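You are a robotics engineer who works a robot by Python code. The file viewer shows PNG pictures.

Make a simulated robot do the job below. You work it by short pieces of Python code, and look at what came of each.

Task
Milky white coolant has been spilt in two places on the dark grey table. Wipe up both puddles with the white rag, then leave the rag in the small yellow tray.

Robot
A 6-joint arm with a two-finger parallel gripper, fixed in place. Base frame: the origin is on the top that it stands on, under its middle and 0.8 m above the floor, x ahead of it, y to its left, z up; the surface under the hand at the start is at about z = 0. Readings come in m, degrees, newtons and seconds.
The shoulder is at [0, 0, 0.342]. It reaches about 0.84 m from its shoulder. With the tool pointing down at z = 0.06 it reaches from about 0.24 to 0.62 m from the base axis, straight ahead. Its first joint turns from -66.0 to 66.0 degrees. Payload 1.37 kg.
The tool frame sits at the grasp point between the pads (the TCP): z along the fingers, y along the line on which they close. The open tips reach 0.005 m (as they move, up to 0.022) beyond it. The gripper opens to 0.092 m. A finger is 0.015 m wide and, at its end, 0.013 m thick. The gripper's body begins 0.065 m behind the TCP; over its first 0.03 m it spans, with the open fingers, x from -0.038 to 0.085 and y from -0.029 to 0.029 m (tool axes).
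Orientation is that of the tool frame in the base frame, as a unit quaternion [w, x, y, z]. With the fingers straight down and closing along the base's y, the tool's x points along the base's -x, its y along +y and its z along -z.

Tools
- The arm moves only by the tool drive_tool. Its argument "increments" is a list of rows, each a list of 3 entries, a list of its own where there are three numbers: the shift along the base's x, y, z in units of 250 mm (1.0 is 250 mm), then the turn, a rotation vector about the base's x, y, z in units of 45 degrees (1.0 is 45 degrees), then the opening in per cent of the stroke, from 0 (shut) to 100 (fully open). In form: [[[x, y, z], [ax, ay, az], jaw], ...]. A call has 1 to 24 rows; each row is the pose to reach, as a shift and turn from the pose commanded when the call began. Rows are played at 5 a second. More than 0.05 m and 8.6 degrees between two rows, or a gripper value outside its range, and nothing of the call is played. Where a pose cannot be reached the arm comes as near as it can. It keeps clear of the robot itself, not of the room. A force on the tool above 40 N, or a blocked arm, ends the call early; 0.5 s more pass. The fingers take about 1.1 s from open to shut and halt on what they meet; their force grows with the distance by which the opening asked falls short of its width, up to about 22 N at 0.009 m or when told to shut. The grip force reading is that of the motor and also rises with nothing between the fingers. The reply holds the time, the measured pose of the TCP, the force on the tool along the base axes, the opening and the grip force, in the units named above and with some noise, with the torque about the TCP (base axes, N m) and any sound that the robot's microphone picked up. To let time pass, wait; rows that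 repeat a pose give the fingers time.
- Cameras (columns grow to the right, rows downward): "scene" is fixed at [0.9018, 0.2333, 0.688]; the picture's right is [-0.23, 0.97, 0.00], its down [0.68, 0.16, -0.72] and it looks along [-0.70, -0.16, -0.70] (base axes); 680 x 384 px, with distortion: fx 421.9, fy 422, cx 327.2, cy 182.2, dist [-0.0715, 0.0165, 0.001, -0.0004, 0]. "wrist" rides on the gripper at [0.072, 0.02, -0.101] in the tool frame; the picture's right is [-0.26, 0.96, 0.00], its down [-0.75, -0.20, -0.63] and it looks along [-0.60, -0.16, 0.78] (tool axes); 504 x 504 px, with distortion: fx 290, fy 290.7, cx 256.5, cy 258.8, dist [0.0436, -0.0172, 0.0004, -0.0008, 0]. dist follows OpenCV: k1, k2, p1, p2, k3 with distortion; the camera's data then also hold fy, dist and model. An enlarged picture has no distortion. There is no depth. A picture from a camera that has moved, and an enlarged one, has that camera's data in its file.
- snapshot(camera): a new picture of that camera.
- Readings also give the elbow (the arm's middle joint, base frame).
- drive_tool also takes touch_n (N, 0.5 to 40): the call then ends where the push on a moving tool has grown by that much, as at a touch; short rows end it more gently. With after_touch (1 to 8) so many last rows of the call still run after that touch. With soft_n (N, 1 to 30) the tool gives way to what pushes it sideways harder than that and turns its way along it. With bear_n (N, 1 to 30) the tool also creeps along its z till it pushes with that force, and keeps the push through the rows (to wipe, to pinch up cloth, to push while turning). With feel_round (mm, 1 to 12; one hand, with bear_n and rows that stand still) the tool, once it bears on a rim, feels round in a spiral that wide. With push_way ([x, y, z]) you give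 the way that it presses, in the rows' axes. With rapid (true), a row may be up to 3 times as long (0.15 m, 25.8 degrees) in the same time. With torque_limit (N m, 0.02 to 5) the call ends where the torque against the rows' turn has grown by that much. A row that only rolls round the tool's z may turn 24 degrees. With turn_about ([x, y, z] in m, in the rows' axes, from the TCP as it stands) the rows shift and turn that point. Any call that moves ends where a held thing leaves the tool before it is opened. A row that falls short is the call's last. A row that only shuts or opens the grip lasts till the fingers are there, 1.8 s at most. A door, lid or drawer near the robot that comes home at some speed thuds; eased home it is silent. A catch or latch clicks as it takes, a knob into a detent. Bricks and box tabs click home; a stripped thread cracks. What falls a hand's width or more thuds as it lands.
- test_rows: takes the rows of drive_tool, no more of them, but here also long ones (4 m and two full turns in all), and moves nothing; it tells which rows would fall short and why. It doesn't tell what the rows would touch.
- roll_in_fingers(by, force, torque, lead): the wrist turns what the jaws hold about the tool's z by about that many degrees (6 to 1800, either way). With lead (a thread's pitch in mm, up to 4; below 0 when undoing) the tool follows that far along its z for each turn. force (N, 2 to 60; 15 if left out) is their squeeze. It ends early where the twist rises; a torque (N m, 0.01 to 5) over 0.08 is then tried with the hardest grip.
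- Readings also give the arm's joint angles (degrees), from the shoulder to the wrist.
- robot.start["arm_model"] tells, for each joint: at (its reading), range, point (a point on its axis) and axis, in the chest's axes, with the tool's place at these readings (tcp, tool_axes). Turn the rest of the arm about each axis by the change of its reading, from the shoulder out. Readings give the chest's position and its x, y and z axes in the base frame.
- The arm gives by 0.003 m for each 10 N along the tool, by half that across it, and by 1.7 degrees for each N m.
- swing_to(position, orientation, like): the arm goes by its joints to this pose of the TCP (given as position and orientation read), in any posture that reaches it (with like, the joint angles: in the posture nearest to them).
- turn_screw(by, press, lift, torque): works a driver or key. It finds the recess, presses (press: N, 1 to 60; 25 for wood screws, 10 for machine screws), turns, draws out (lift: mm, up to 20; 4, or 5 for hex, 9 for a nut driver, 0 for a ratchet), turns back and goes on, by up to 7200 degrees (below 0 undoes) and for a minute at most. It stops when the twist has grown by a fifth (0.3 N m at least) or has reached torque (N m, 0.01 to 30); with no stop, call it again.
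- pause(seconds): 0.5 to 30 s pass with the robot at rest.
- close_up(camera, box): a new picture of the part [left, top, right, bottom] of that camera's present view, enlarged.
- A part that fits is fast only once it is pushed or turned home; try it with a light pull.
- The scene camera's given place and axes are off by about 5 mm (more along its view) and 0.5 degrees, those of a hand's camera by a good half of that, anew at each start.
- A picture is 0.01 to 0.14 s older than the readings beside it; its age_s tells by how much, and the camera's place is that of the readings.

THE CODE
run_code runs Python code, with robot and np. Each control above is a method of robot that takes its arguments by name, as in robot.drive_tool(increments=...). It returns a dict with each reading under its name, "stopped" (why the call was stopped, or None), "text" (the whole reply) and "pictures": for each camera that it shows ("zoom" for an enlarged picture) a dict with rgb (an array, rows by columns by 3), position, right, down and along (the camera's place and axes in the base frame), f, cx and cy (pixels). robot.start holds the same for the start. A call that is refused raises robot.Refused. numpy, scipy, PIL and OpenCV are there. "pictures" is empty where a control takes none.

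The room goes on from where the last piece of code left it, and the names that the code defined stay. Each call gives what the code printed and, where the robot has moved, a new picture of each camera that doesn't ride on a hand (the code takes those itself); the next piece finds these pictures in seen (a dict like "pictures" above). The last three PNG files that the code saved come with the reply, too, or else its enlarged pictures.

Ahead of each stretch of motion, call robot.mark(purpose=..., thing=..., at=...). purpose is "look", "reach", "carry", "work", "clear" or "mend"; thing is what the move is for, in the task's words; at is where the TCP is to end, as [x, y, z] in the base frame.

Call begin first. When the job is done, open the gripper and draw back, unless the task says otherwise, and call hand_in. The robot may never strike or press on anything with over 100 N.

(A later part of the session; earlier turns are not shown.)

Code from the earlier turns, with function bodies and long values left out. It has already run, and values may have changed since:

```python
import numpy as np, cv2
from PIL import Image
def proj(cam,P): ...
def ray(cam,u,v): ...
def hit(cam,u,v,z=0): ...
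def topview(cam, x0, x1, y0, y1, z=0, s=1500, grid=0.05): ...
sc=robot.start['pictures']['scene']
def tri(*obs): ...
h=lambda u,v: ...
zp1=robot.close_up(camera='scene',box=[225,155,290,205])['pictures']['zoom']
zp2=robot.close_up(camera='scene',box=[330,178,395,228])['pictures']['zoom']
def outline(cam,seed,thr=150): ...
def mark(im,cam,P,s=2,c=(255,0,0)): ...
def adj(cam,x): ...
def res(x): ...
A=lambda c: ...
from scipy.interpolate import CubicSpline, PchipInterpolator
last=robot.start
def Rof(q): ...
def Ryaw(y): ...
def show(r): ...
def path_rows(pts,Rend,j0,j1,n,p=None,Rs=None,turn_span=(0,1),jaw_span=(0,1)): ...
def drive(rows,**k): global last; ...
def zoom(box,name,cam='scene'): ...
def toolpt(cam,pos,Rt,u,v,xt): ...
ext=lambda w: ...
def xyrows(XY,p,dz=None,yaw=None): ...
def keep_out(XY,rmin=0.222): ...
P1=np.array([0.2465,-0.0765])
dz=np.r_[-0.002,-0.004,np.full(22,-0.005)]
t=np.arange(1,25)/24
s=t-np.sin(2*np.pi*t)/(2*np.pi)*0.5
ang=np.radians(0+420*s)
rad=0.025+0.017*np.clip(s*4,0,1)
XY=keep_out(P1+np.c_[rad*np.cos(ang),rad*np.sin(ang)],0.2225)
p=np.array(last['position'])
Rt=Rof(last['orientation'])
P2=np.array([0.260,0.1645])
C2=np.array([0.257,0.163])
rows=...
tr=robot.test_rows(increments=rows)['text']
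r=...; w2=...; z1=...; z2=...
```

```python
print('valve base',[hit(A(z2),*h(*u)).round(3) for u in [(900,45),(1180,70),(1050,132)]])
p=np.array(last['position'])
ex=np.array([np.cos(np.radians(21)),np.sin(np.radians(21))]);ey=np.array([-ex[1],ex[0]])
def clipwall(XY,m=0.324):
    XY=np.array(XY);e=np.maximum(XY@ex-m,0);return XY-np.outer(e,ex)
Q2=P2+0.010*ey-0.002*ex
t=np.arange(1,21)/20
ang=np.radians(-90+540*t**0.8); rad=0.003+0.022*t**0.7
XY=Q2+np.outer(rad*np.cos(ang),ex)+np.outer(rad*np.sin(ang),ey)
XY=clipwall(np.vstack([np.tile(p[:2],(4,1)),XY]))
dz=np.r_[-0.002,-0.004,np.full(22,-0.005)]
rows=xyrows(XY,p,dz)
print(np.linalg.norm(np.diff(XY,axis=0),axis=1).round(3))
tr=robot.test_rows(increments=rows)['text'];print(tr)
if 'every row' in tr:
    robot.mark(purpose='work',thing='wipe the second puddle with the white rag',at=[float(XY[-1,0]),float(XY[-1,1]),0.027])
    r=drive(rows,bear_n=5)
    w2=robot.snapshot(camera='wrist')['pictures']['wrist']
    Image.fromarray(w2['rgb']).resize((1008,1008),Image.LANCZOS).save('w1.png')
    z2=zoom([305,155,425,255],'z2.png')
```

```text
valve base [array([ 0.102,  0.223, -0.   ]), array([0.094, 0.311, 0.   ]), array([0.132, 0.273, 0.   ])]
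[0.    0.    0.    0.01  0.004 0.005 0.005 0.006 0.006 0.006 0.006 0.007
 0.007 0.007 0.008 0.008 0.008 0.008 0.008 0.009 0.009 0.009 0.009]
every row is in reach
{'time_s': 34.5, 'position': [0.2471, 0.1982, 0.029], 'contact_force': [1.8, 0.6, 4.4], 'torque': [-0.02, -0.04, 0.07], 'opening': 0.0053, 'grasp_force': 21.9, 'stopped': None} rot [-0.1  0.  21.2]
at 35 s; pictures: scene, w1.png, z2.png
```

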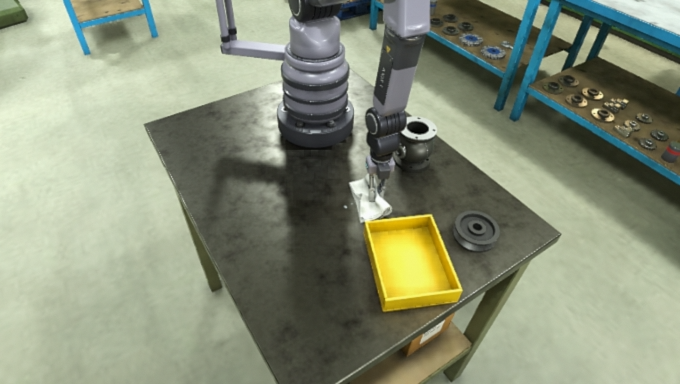

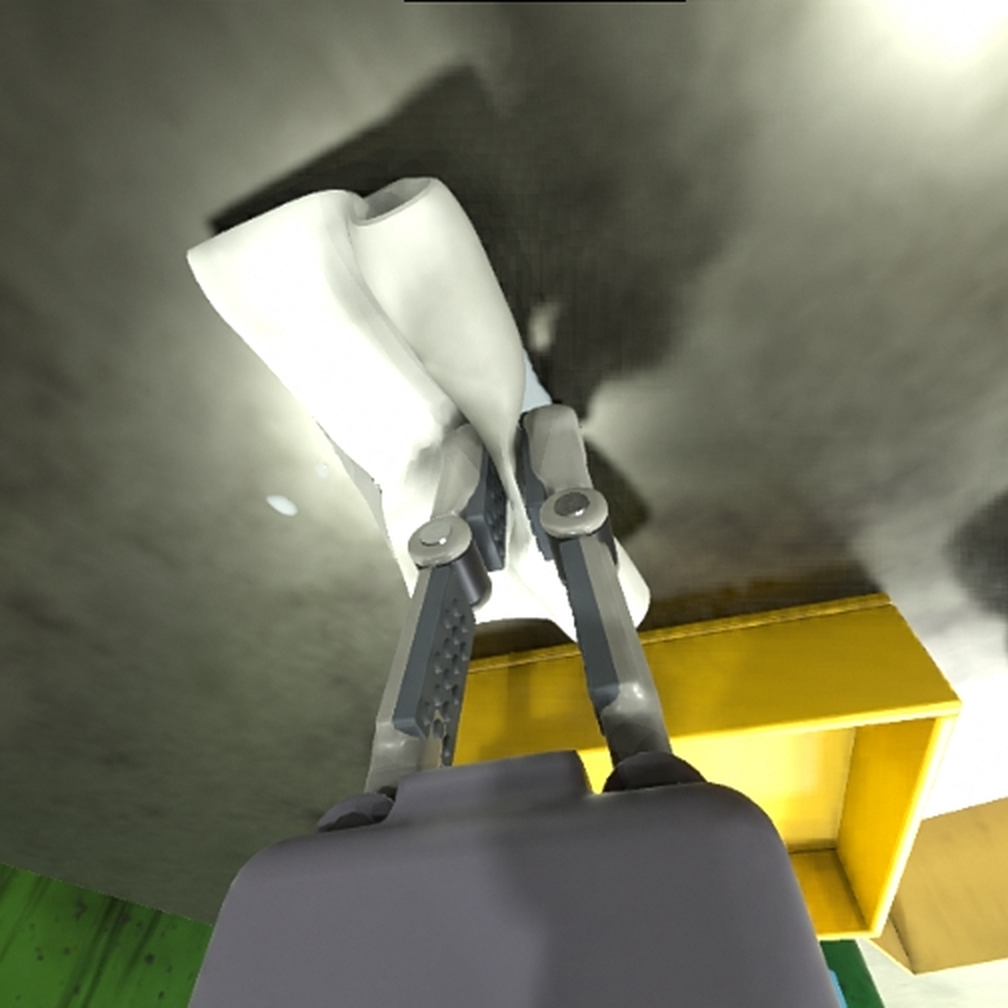

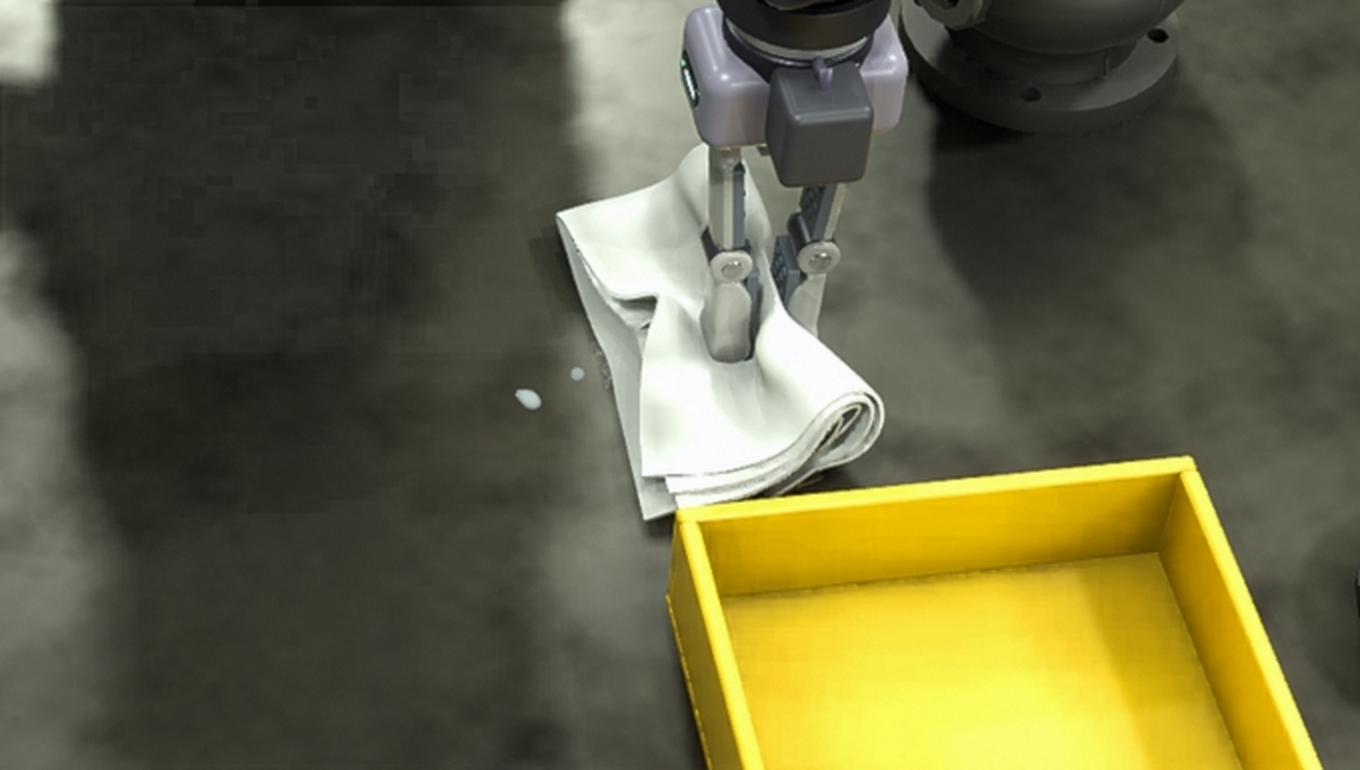

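```python
print('drops',[hit(w2,*h(*u)).round(3) for u in [(281,505),(322,470),(527,350),(551,403)]])
for zz in (0.08,0.09,0.1,0.11): print(zz,hit(A(sc),417,127,zz).round(3),hit(A(sc),398,127,zz).round(3))
for zz in (0.04,0.05,0.06): print('port',zz,hit(A(sc),399,151,zz).round(3))
zz=zoom([350,100,460,200],'z1.png')
zw2=zoom([200,130,340,270],'zw.png','wrist')
```

```text
drops [array([0.278, 0.135, 0.   ]), array([0.265, 0.148, 0.   ]), array([0.227, 0.198, 0.   ]), array([0.239, 0.205, 0.   ])]
0.08 [0.06  0.265 0.08 ] [0.071 0.22  0.08 ]
0.09 [0.074 0.264 0.09 ] [0.085 0.22  0.09 ]
0.1 [0.088 0.264 0.1  ] [0.098 0.221 0.1  ]
0.11 [0.102 0.263 0.11 ] [0.112 0.221 0.11 ]
port 0.04 [0.11  0.232 0.04 ]
port 0.05 [0.123 0.232 0.05 ]
port 0.06 [0.135 0.232 0.06 ]
at 35 s; pictures: z1.png, zw.png
```

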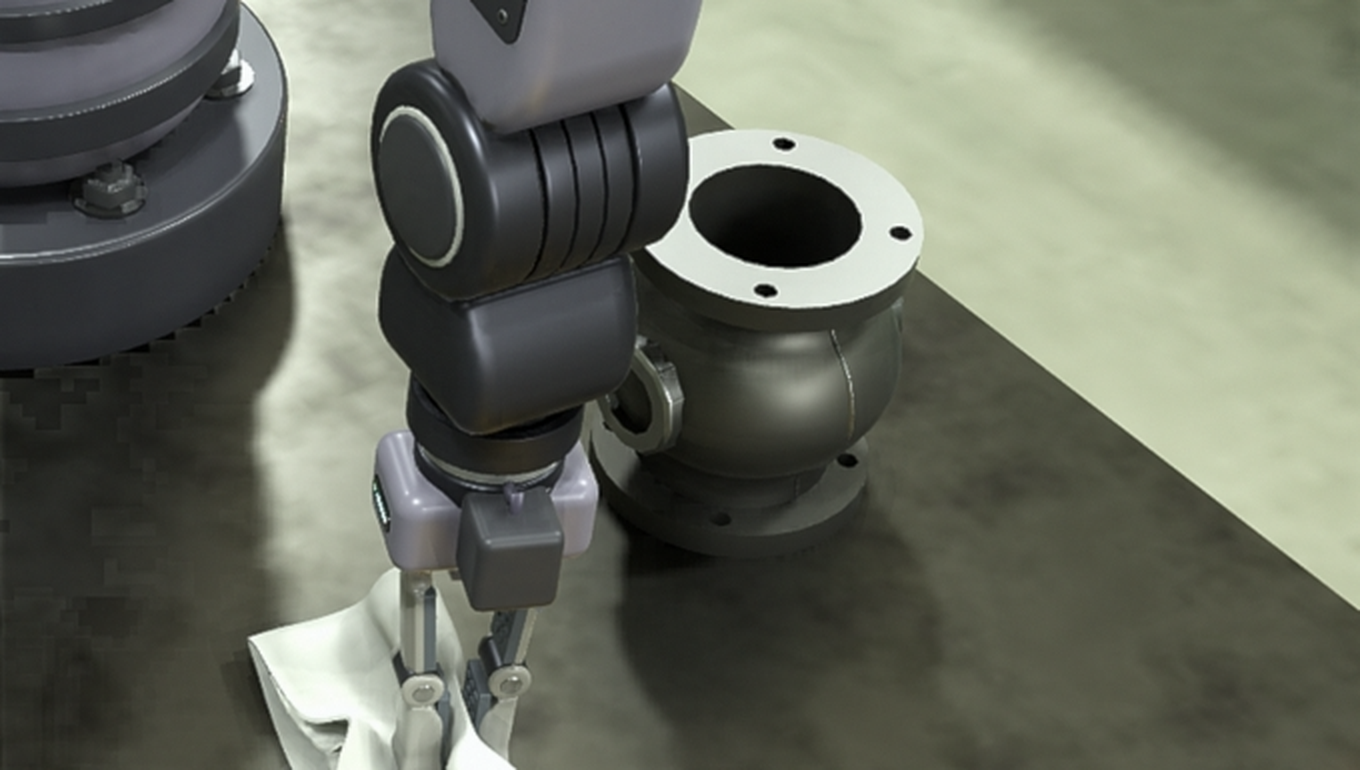

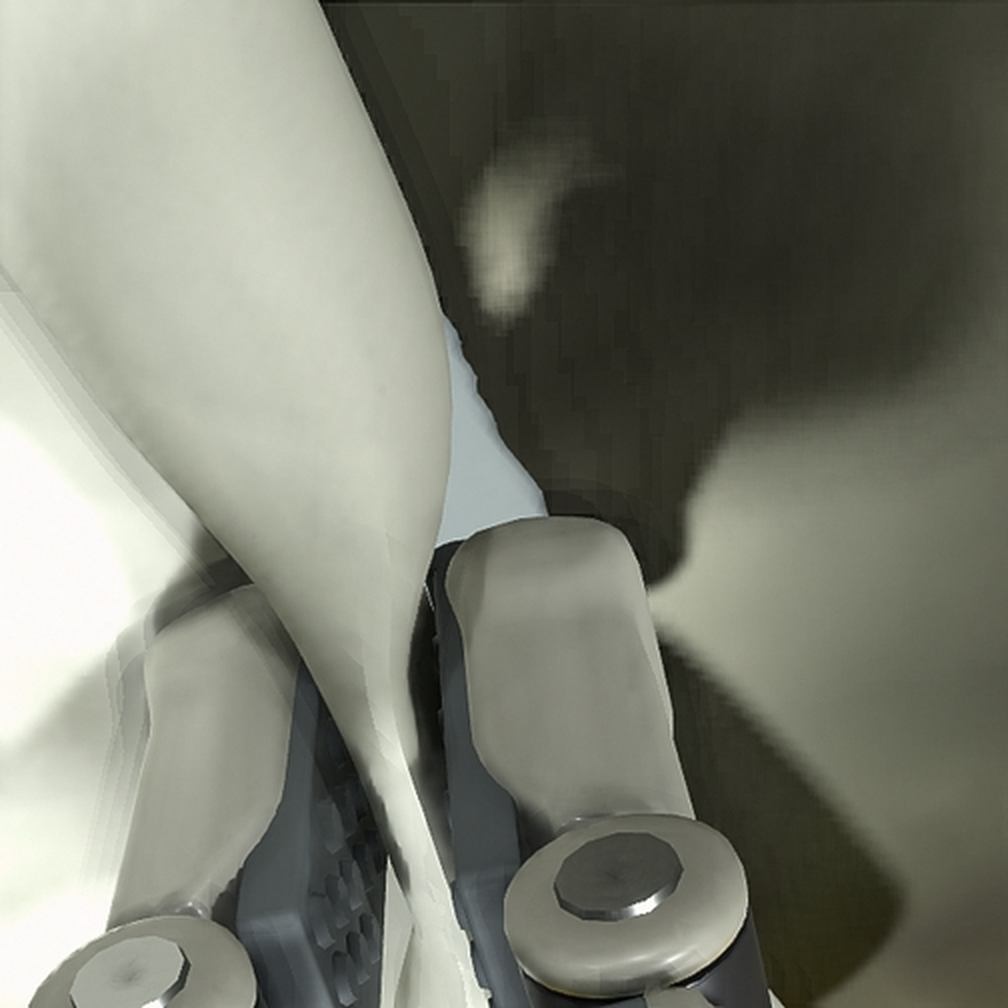

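```python
def curve(pts,n,ease=0.5):
    P=np.array(pts,float);d=np.r_[0,np.cumsum(np.linalg.norm(np.diff(P,axis=0),axis=1))]
    sp=CubicSpline(d/d[-1],P,bc_type='natural')
    t=np.arange(1,n+1)/n;s=t-np.sin(2*np.pi*t)/(2*np.pi)*ease
    return sp(s)
p=np.array(last['position'])
XY=clipwall(curve([p[:2],[0.249,0.218],[0.241,0.229],[0.231,0.219],[0.227,0.19],[0.236,0.158],[0.255,0.137],[0.278,0.135],[0.285,0.16],[0.270,0.198],[0.253,0.226]],24))
rows=xyrows(XY,p)
print(XY.round(3).tolist(),np.linalg.norm(np.diff(XY,axis=0),axis=1).round(3))
tr=robot.test_rows(increments=rows)['text'];print(tr)
if 'every row' in tr:
    robot.mark(purpose='work',thing='wipe the second puddle with the white rag',at=[float(XY[-1,0]),float(XY[-1,1]),0.029])
    r=drive(rows,bear_n=5)
    w2=robot.snapshot(camera='wrist')['pictures']['wrist']
    Image.fromarray(w2['rgb']).resize((1008,1008),Image.LANCZOS).save('w1.png')
    z2=zoom([305,155,425,255],'z2.png')
```

```text
[[0.249, 0.203], [0.25, 0.209], [0.249, 0.216], [0.246, 0.224], [0.24, 0.229], [0.233, 0.222], [0.228, 0.21], [0.226, 0.198], [0.228, 0.184], [0.232, 0.169], [0.238, 0.154], [0.248, 0.142], [0.264, 0.134], [0.279, 0.136], [0.285, 0.149], [0.284, 0.165], [0.279, 0.177], [0.275, 0.188], [0.271, 0.197], [0.266, 0.204], [0.262, 0.211], [0.259, 0.216], [0.256, 0.221], [0.253, 0.226]] [0.006 0.007 0.009 0.008 0.01  0.013 0.013 0.014 0.015 0.016 0.016 0.017
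 0.015 0.015 0.016 0.013 0.011 0.01  0.009 0.008 0.007 0.006 0.006]
every row is in reach
{'time_s': 39.7, 'position': [0.2537, 0.2236, 0.0281], 'contact_force': [2.1, -1.5, 4.3], 'torque': [-0.05, -0.06, 0.03], 'opening': 0.0053, 'grasp_force': 22.2, 'stopped': None} rot [ 0.   0.1 21.1]
at 40 s; pictures: scene, w1.png, z2.png
```

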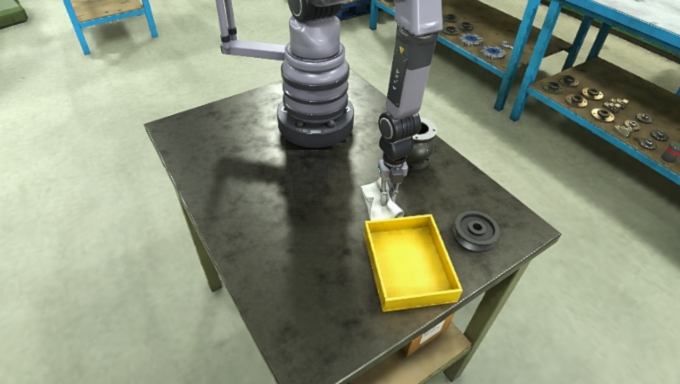

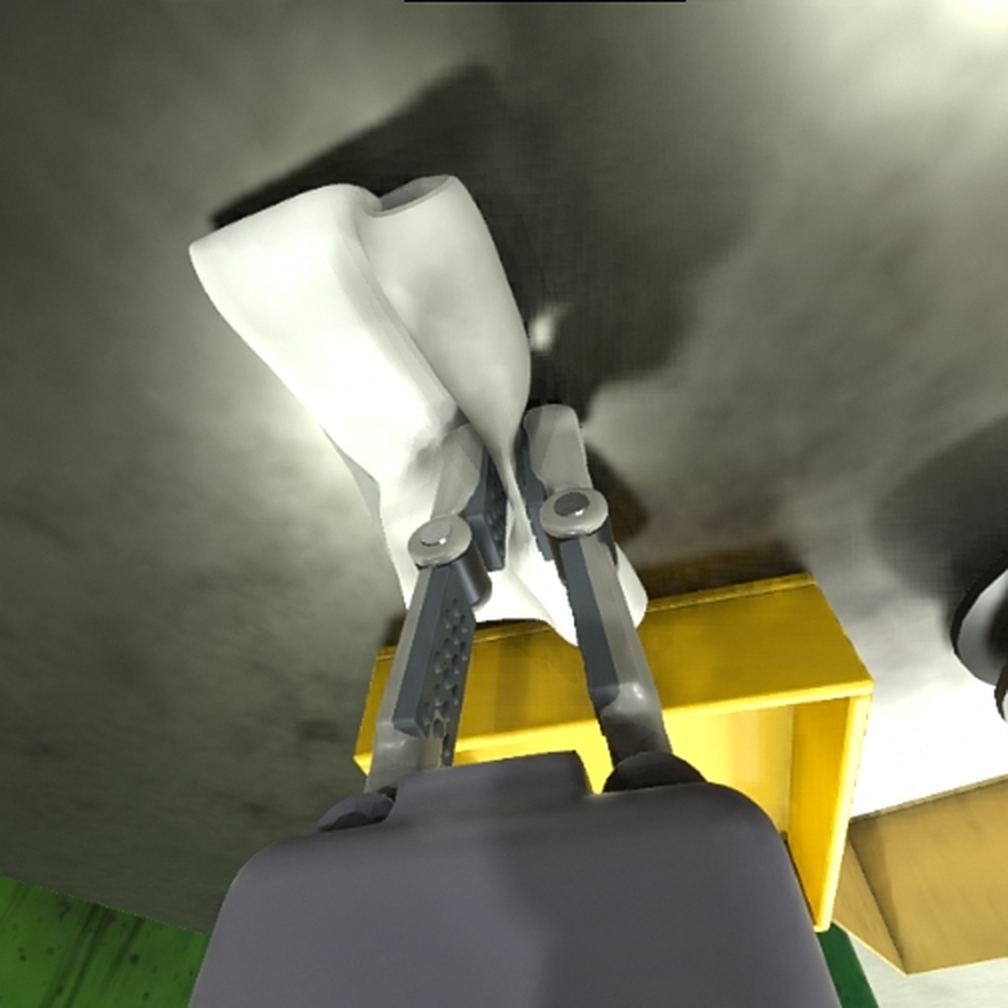

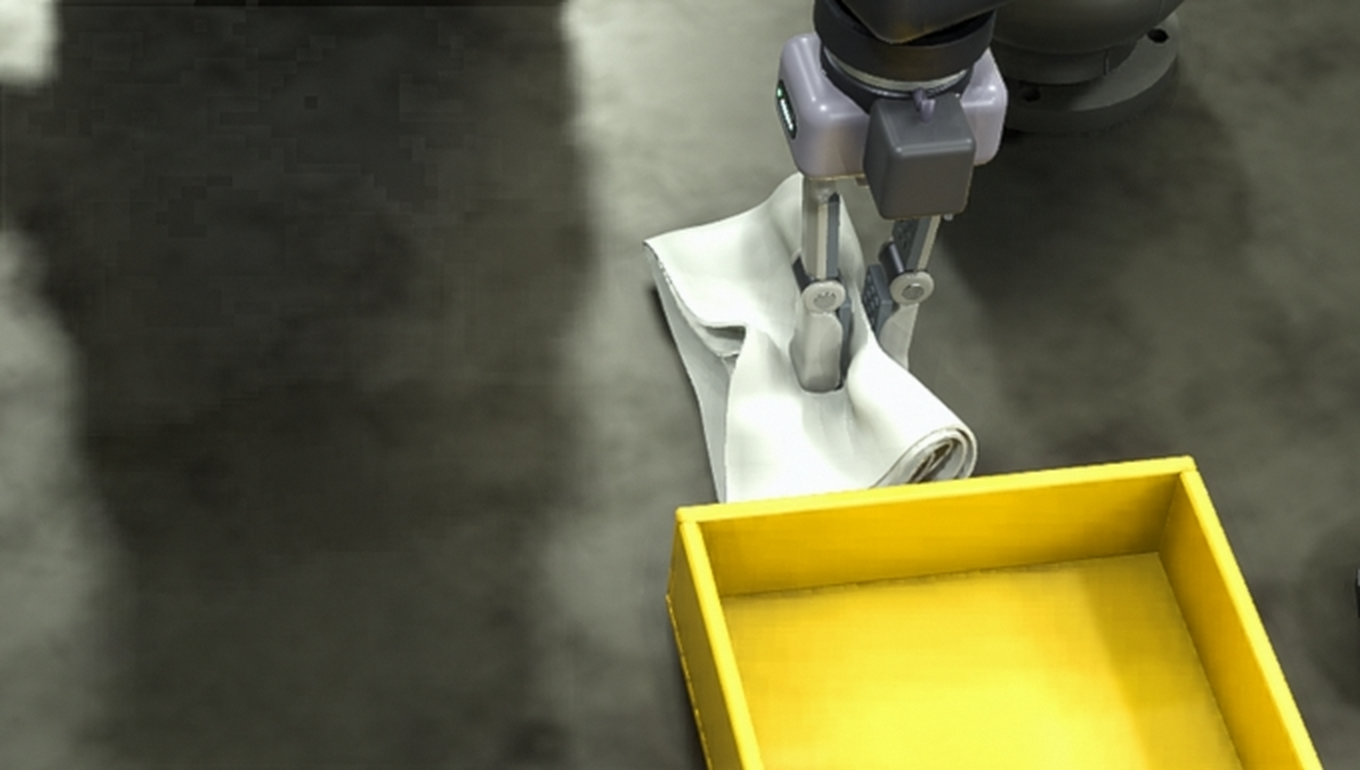

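```python
T=np.array([0.4035,0.2837])+0.010*ey
rows=path_rows([[0.254,0.226,0.075],[0.264,0.232,0.118],[0.288,0.243,0.138]],Ryaw(21),0,0,8)
tr=robot.test_rows(increments=rows)['text'];print(tr)
if 'every row' in tr:
    robot.mark(purpose='carry',thing='white rag to the yellow tray',at=[float(T[0]),float(T[1]),0.04])
    r=drive(rows)
    w2=robot.snapshot(camera='wrist')['pictures']['wrist']
    Image.fromarray(w2['rgb']).resize((1008,1008),Image.LANCZOS).save('w1.png')
    z2=zoom([305,135,425,235],'z2.png')
```

```text
every row is in reach
{'time_s': 41.8, 'position': [0.2867, 0.2429, 0.1381], 'contact_force': [0.9, 0.7, -0.5], 'torque': [0.01, -0.01, 0.04], 'opening': 0.0053, 'grasp_force': 21.3, 'stopped': None} rot [ 0.   0.1 21.2]
at 43 s; pictures: scene, w1.png, z2.png
```

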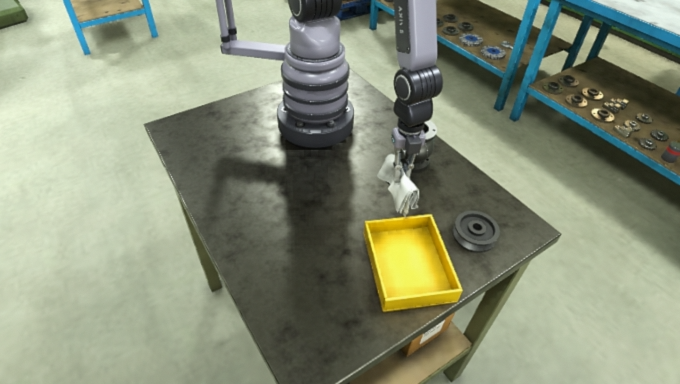

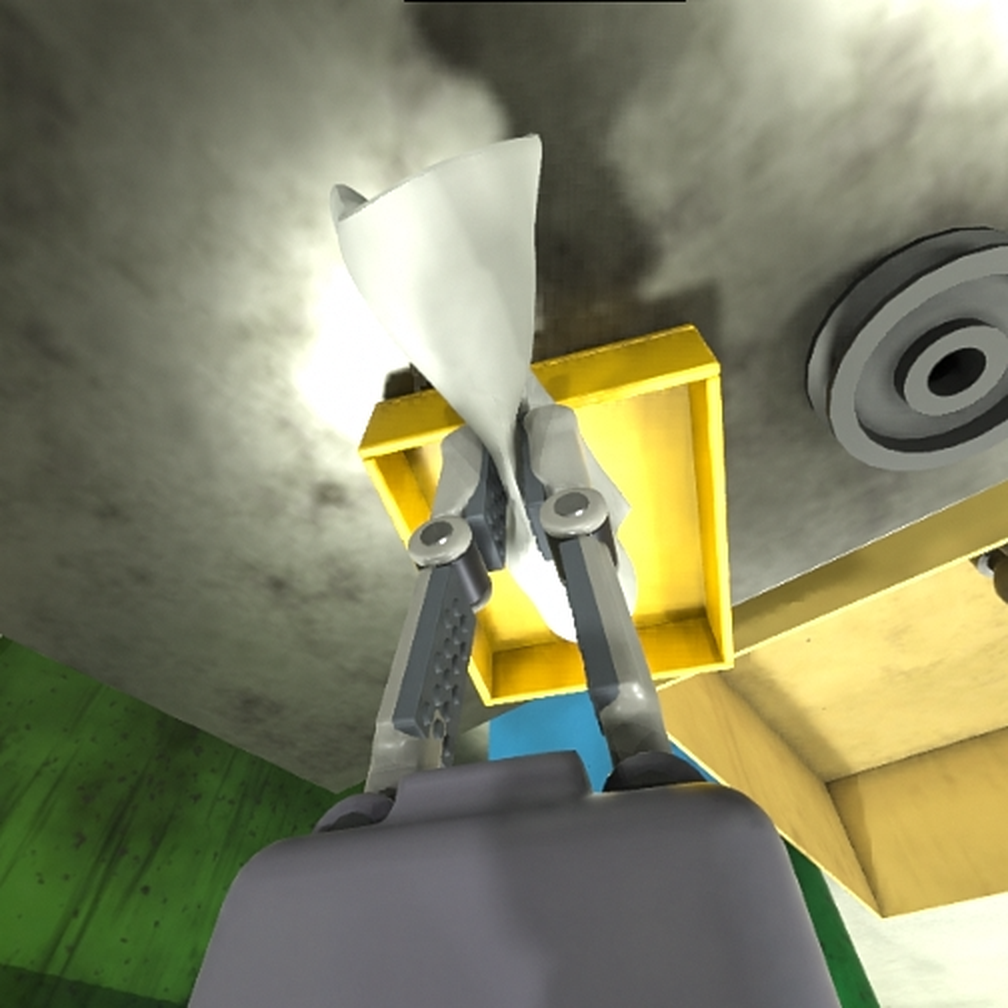

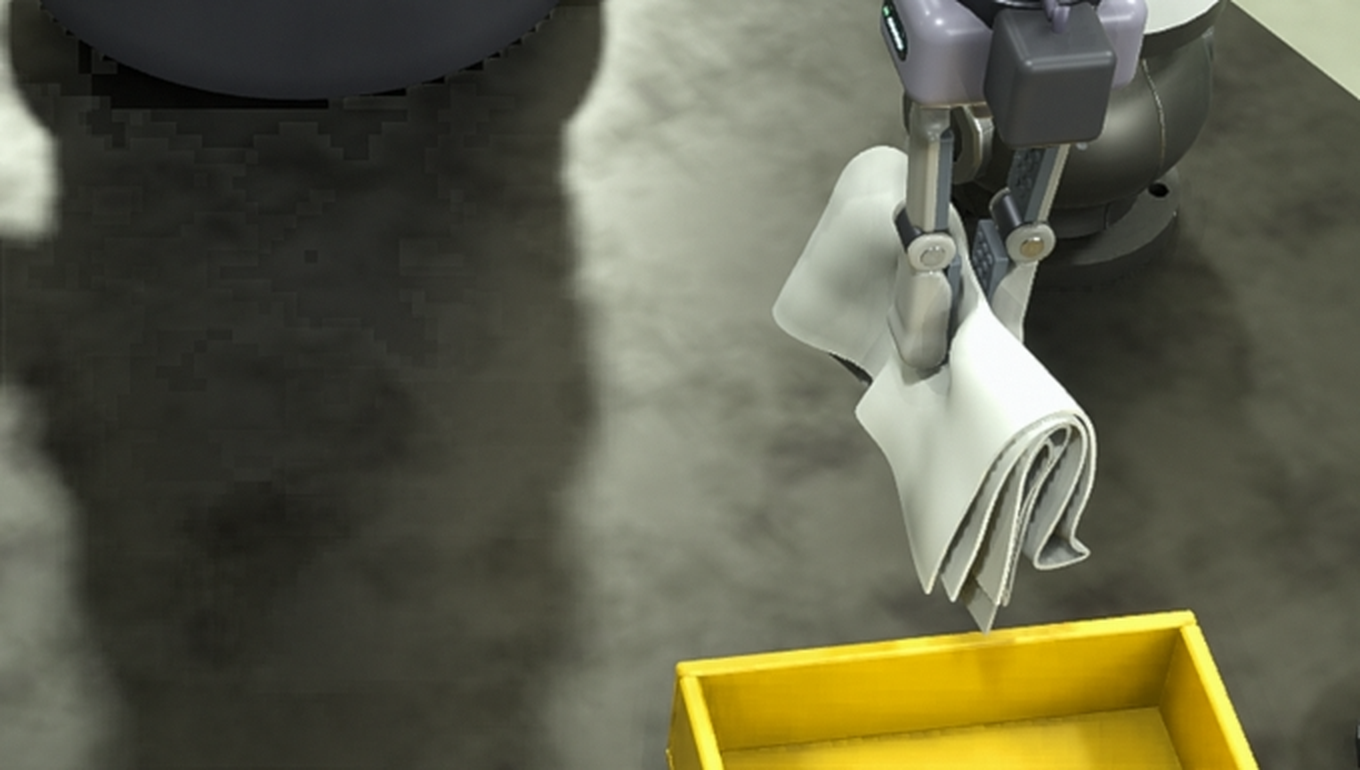

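```python
T=np.array([0.4035,0.2837])+0.003*ey+0.002*ex
rows=path_rows([[0.345,0.265,0.142],[0.392,0.283,0.128],[T[0],T[1],0.09],[T[0],T[1],0.042]],Ryaw(21),0,0,13)
tr=robot.test_rows(increments=rows)['text'];print(tr)
if 'every row' in tr:
    robot.mark(purpose='carry',thing='white rag to the yellow tray',at=[float(T[0]),float(T[1]),0.042])
    r=drive(rows)
    w2=robot.snapshot(camera='wrist')['pictures']['wrist']
    Image.fromarray(w2['rgb']).resize((1008,1008),Image.LANCZOS).save('w1.png')
    z2=zoom([335,180,485,320],'z2.png')
```

```text
every row is in reach
{'time_s': 45.6, 'position': [0.4049, 0.2877, 0.0405], 'contact_force': [0.6, 0.1, 1.5], 'torque': [0.01, 0.0, 0.0], 'opening': 0.0053, 'grasp_force': 22.0, 'stopped': None} rot [ 0.   0.1 21.2]
at 46 s; pictures: scene, w1.png, z2.png
```

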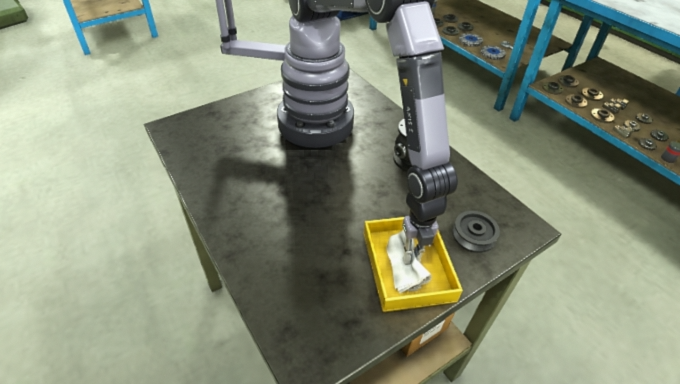

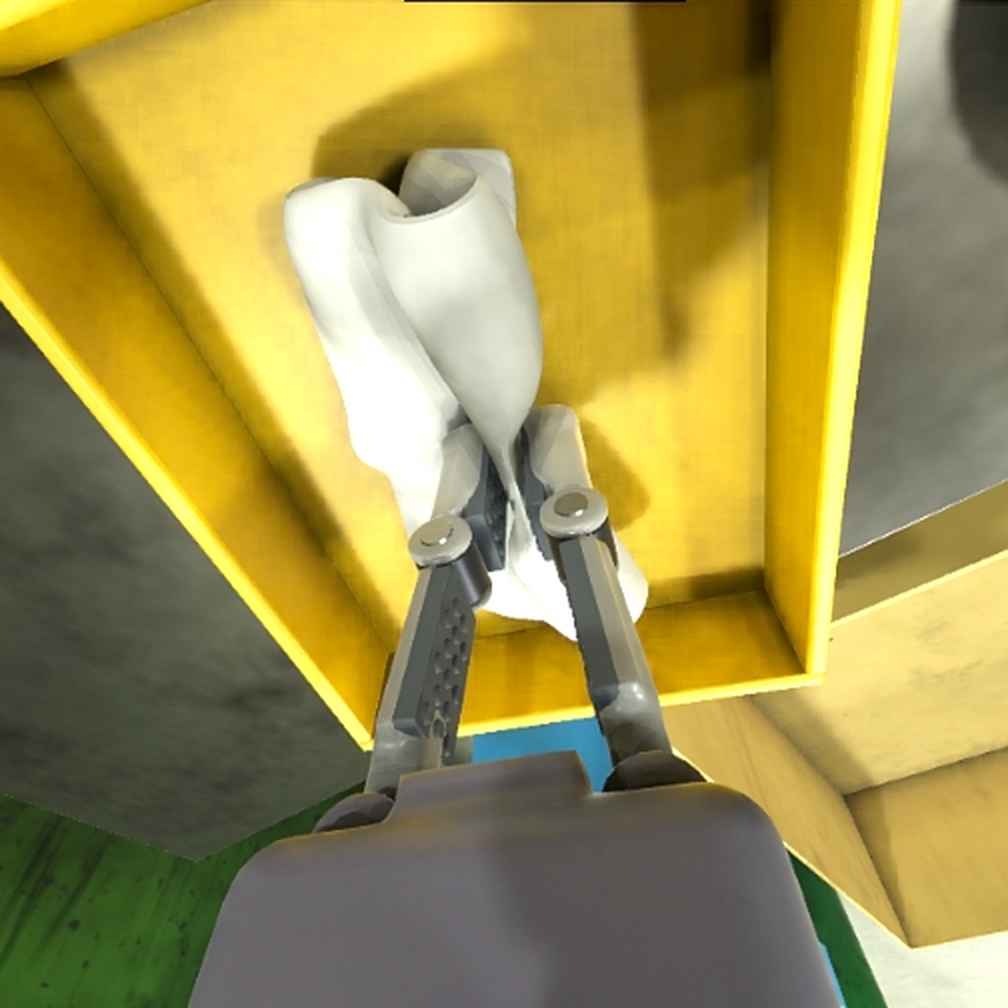

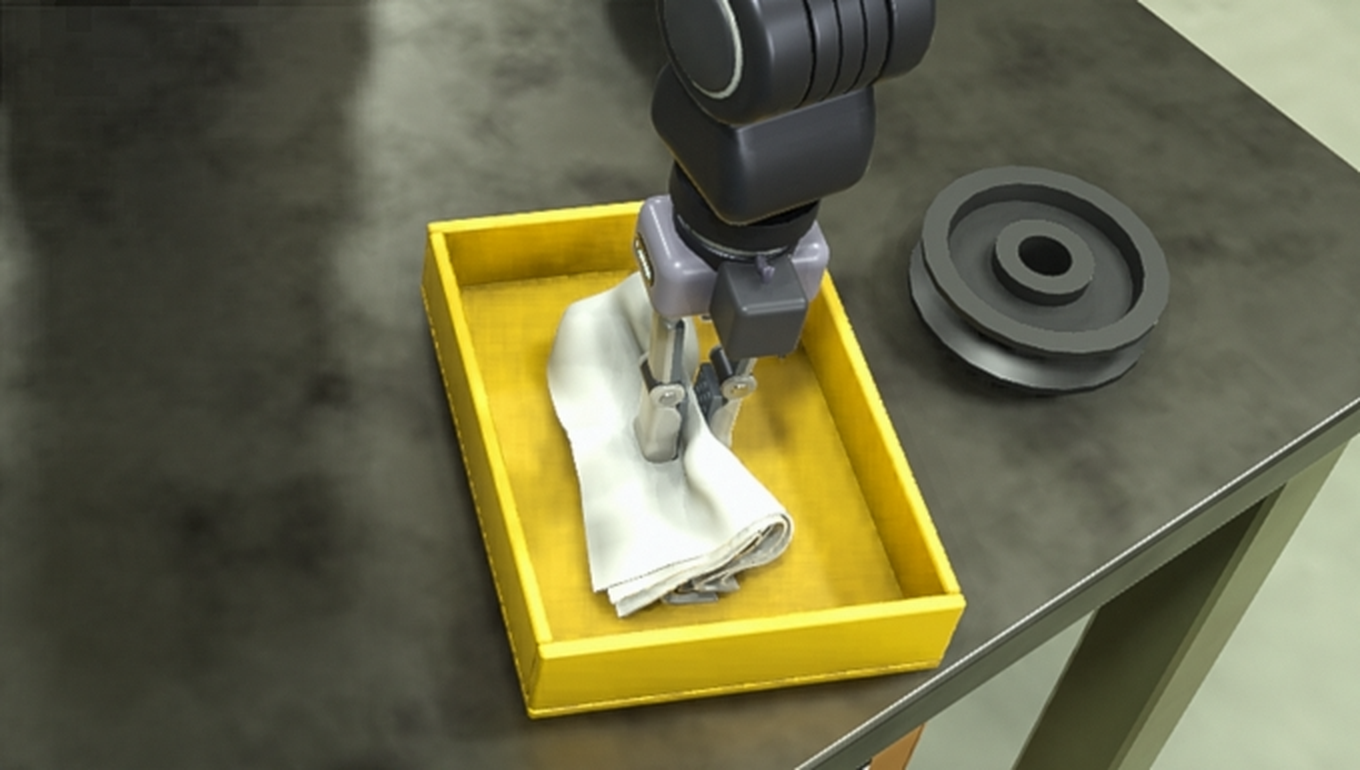

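```python
p=np.array(last['position'])
E=[0.33,0.25,0.21]
rows=[[[0,0,0],[0,0,0],20],[[0,0,0.001/0.25],[0,0,0],38],[[0,0,0.002/0.25],[0,0,0],52]]
rows+=path_rows([[p[0],p[1],0.10],[0.385,0.278,0.165],E],Ryaw(21),55,100,11,jaw_span=(0.2,0.8))
rows[3][0][2]=max(rows[3][0][2],0.004/0.25)
tr=robot.test_rows(increments=rows)['text'];print(tr)
if 'every row' in tr:
    robot.mark(purpose='clear',thing='white rag',at=E)
    r=drive(rows)
    w2=robot.snapshot(camera='wrist')['pictures']['wrist']
    Image.fromarray(w2['rgb']).resize((1008,1008),Image.LANCZOS).save('w1.png')
    z2=zoom([335,180,485,320],'z2.png')
    z1=zoom([220,140,420,260],'z1.png')
```

```text
every row is in reach
{'time_s': 49.2, 'position': [0.3298, 0.2498, 0.2108], 'contact_force': [0.6, 0.5, -0.5], 'torque': [0.0, -0.01, -0.03], 'opening': 0.0916, 'grasp_force': 0.1, 'stopped': None} rot [ 0.1  0.2 21.2]
at 49 s; pictures: scene, w1.png, z2.png, z1.png
```

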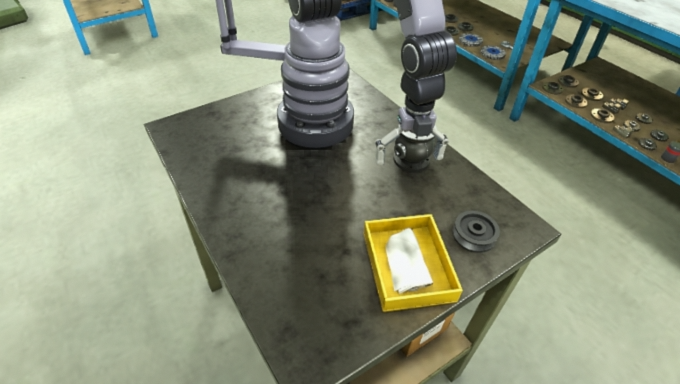

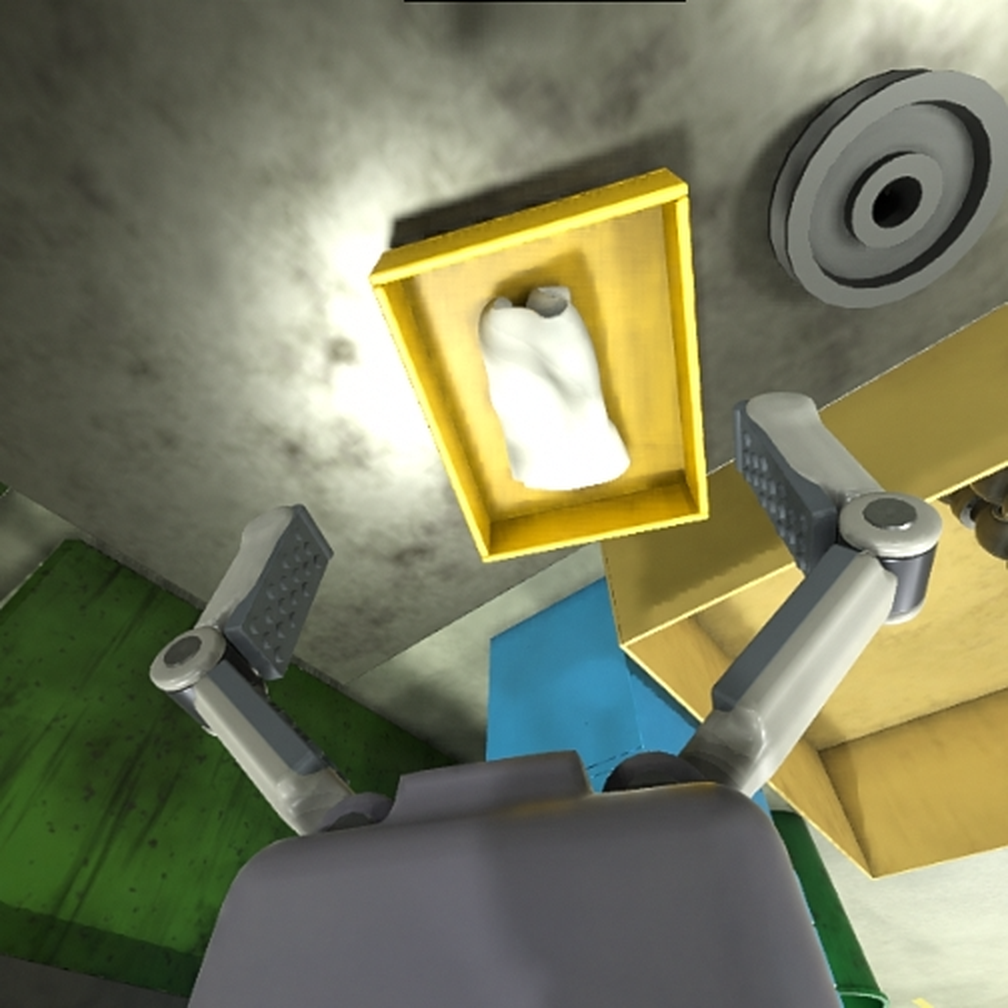

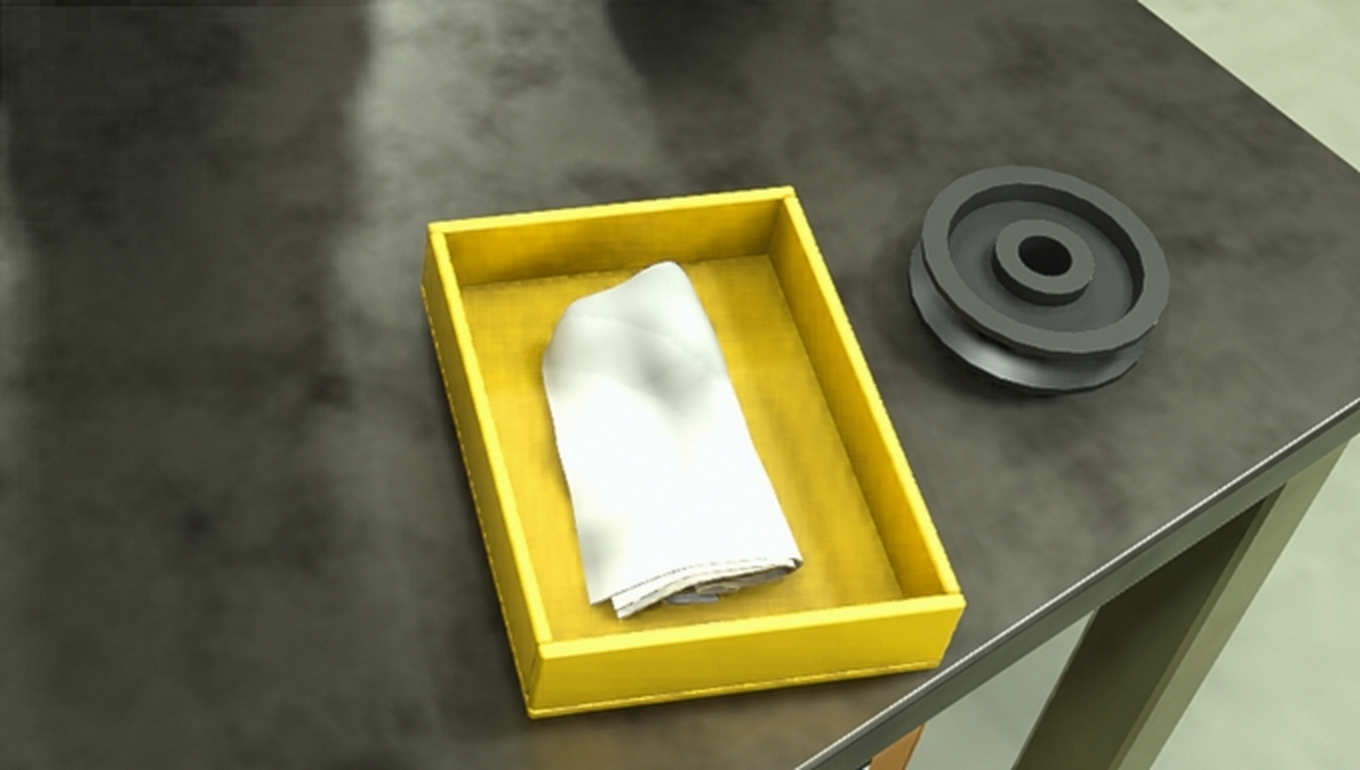

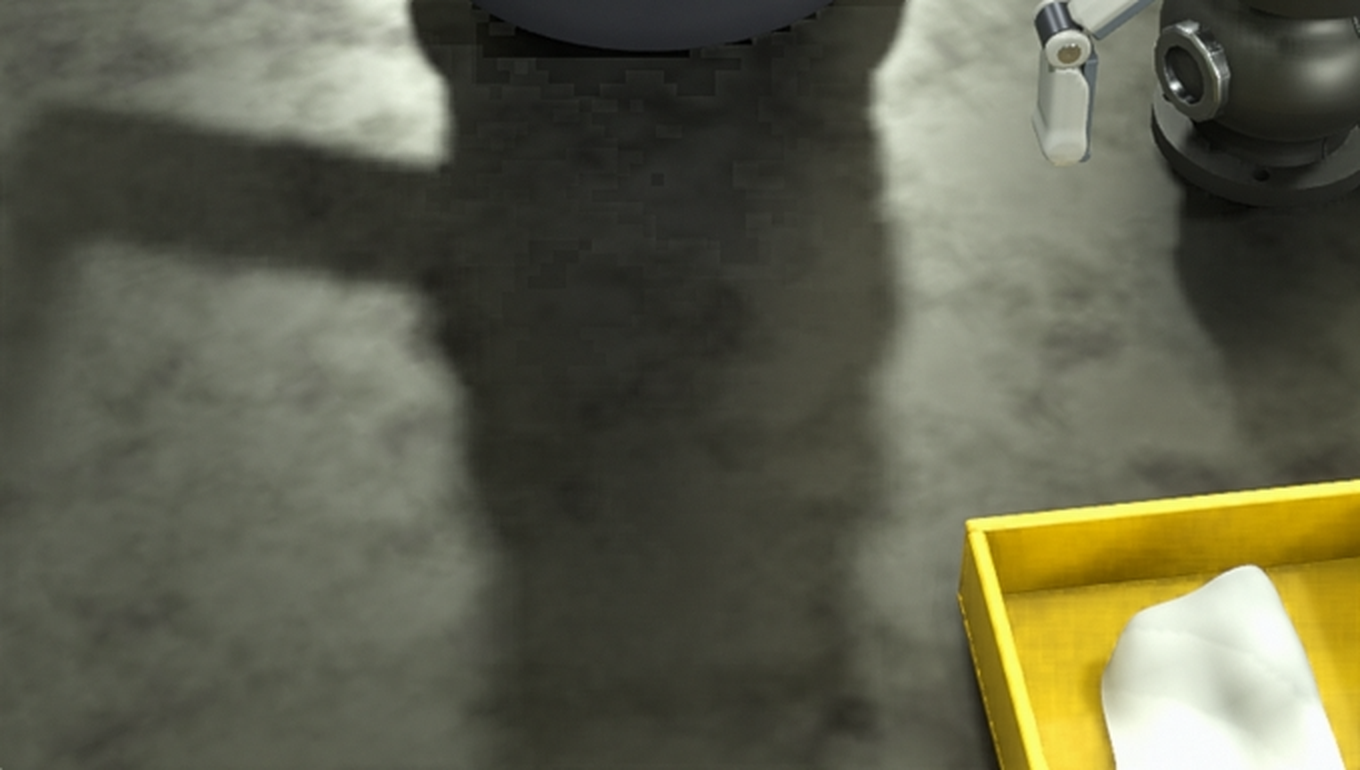

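```python
a=zoom([225,155,290,205],None);b=zoom([330,178,395,228],None)
Image.fromarray(np.vstack([np.hstack([zp1['rgb'],a['rgb']]),np.hstack([zp2['rgb'],b['rgb']])])).save('cmp.png')
zw3=zoom([100,0,360,160],'zw.png','wrist')
```

```text
at 49 s; pictures: cmp.png, zw.png
```

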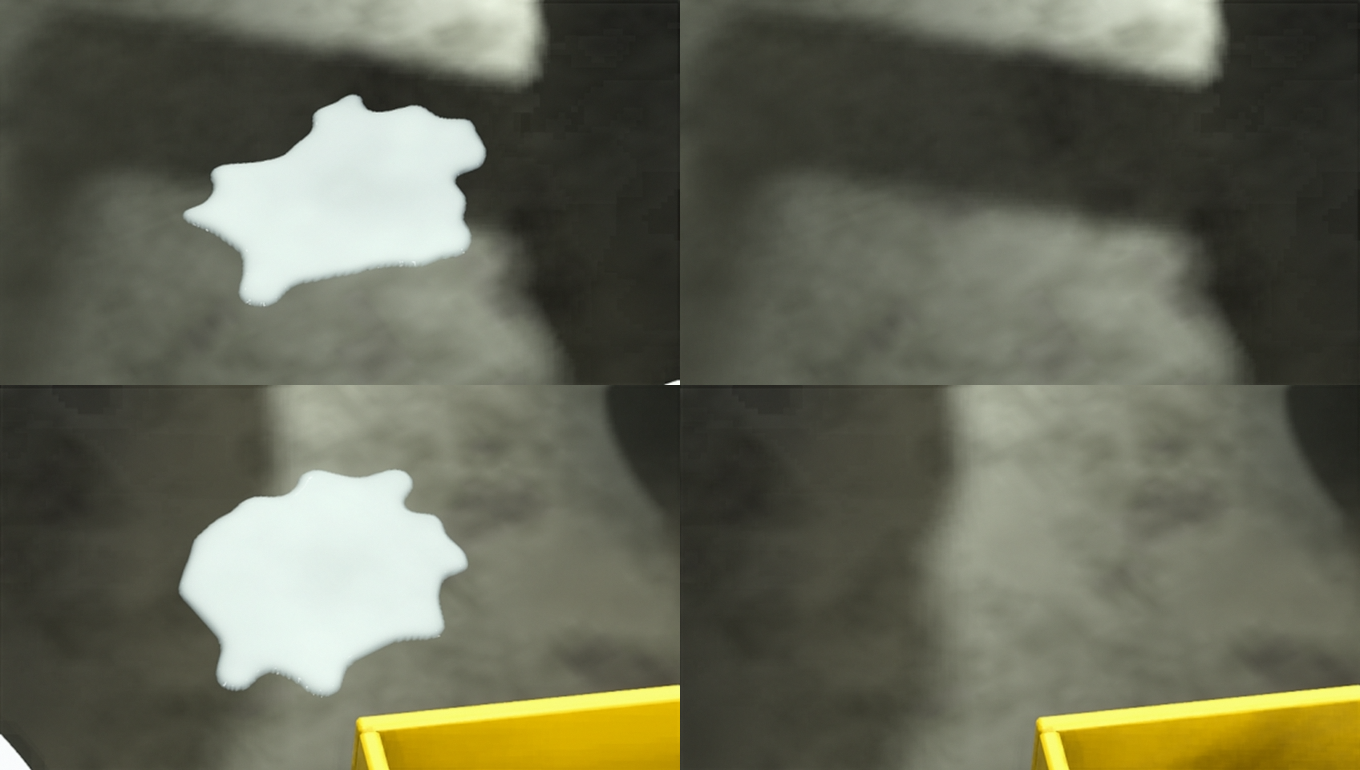

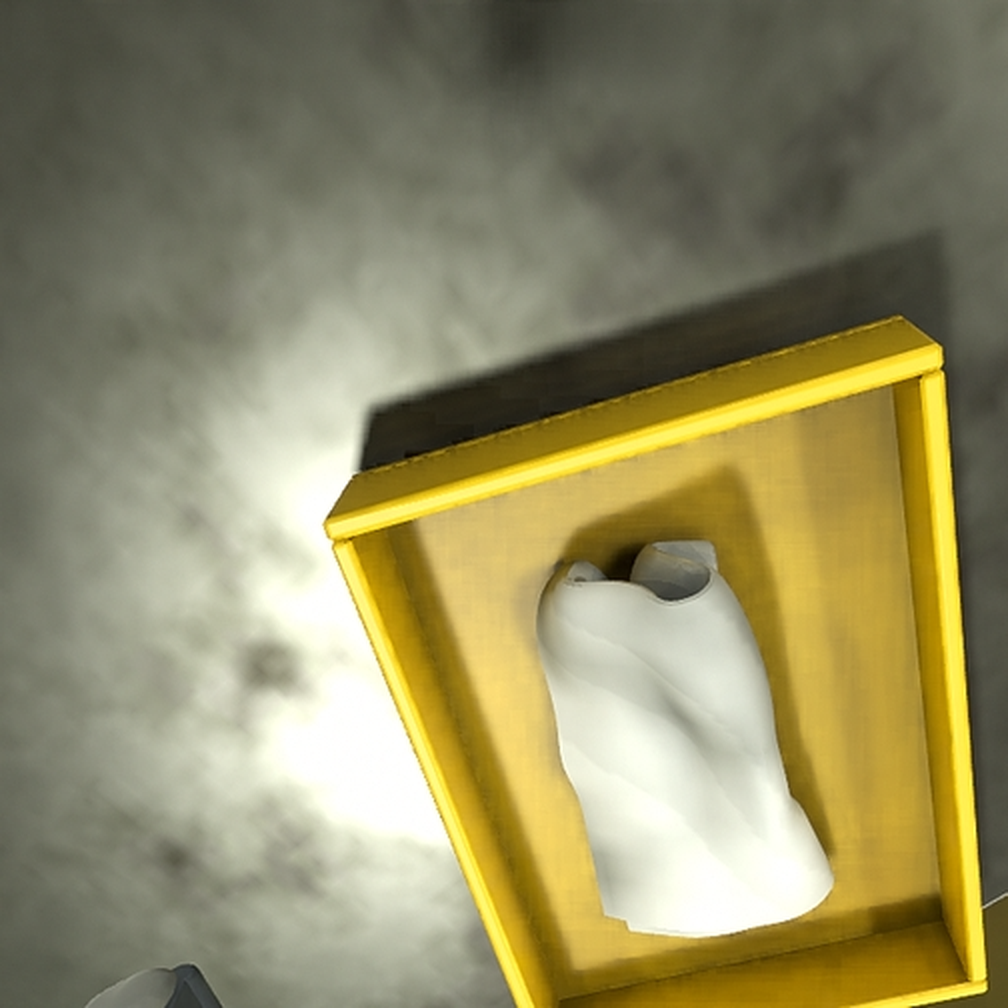

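Request:
hand_in()

```text
Handed in.
```

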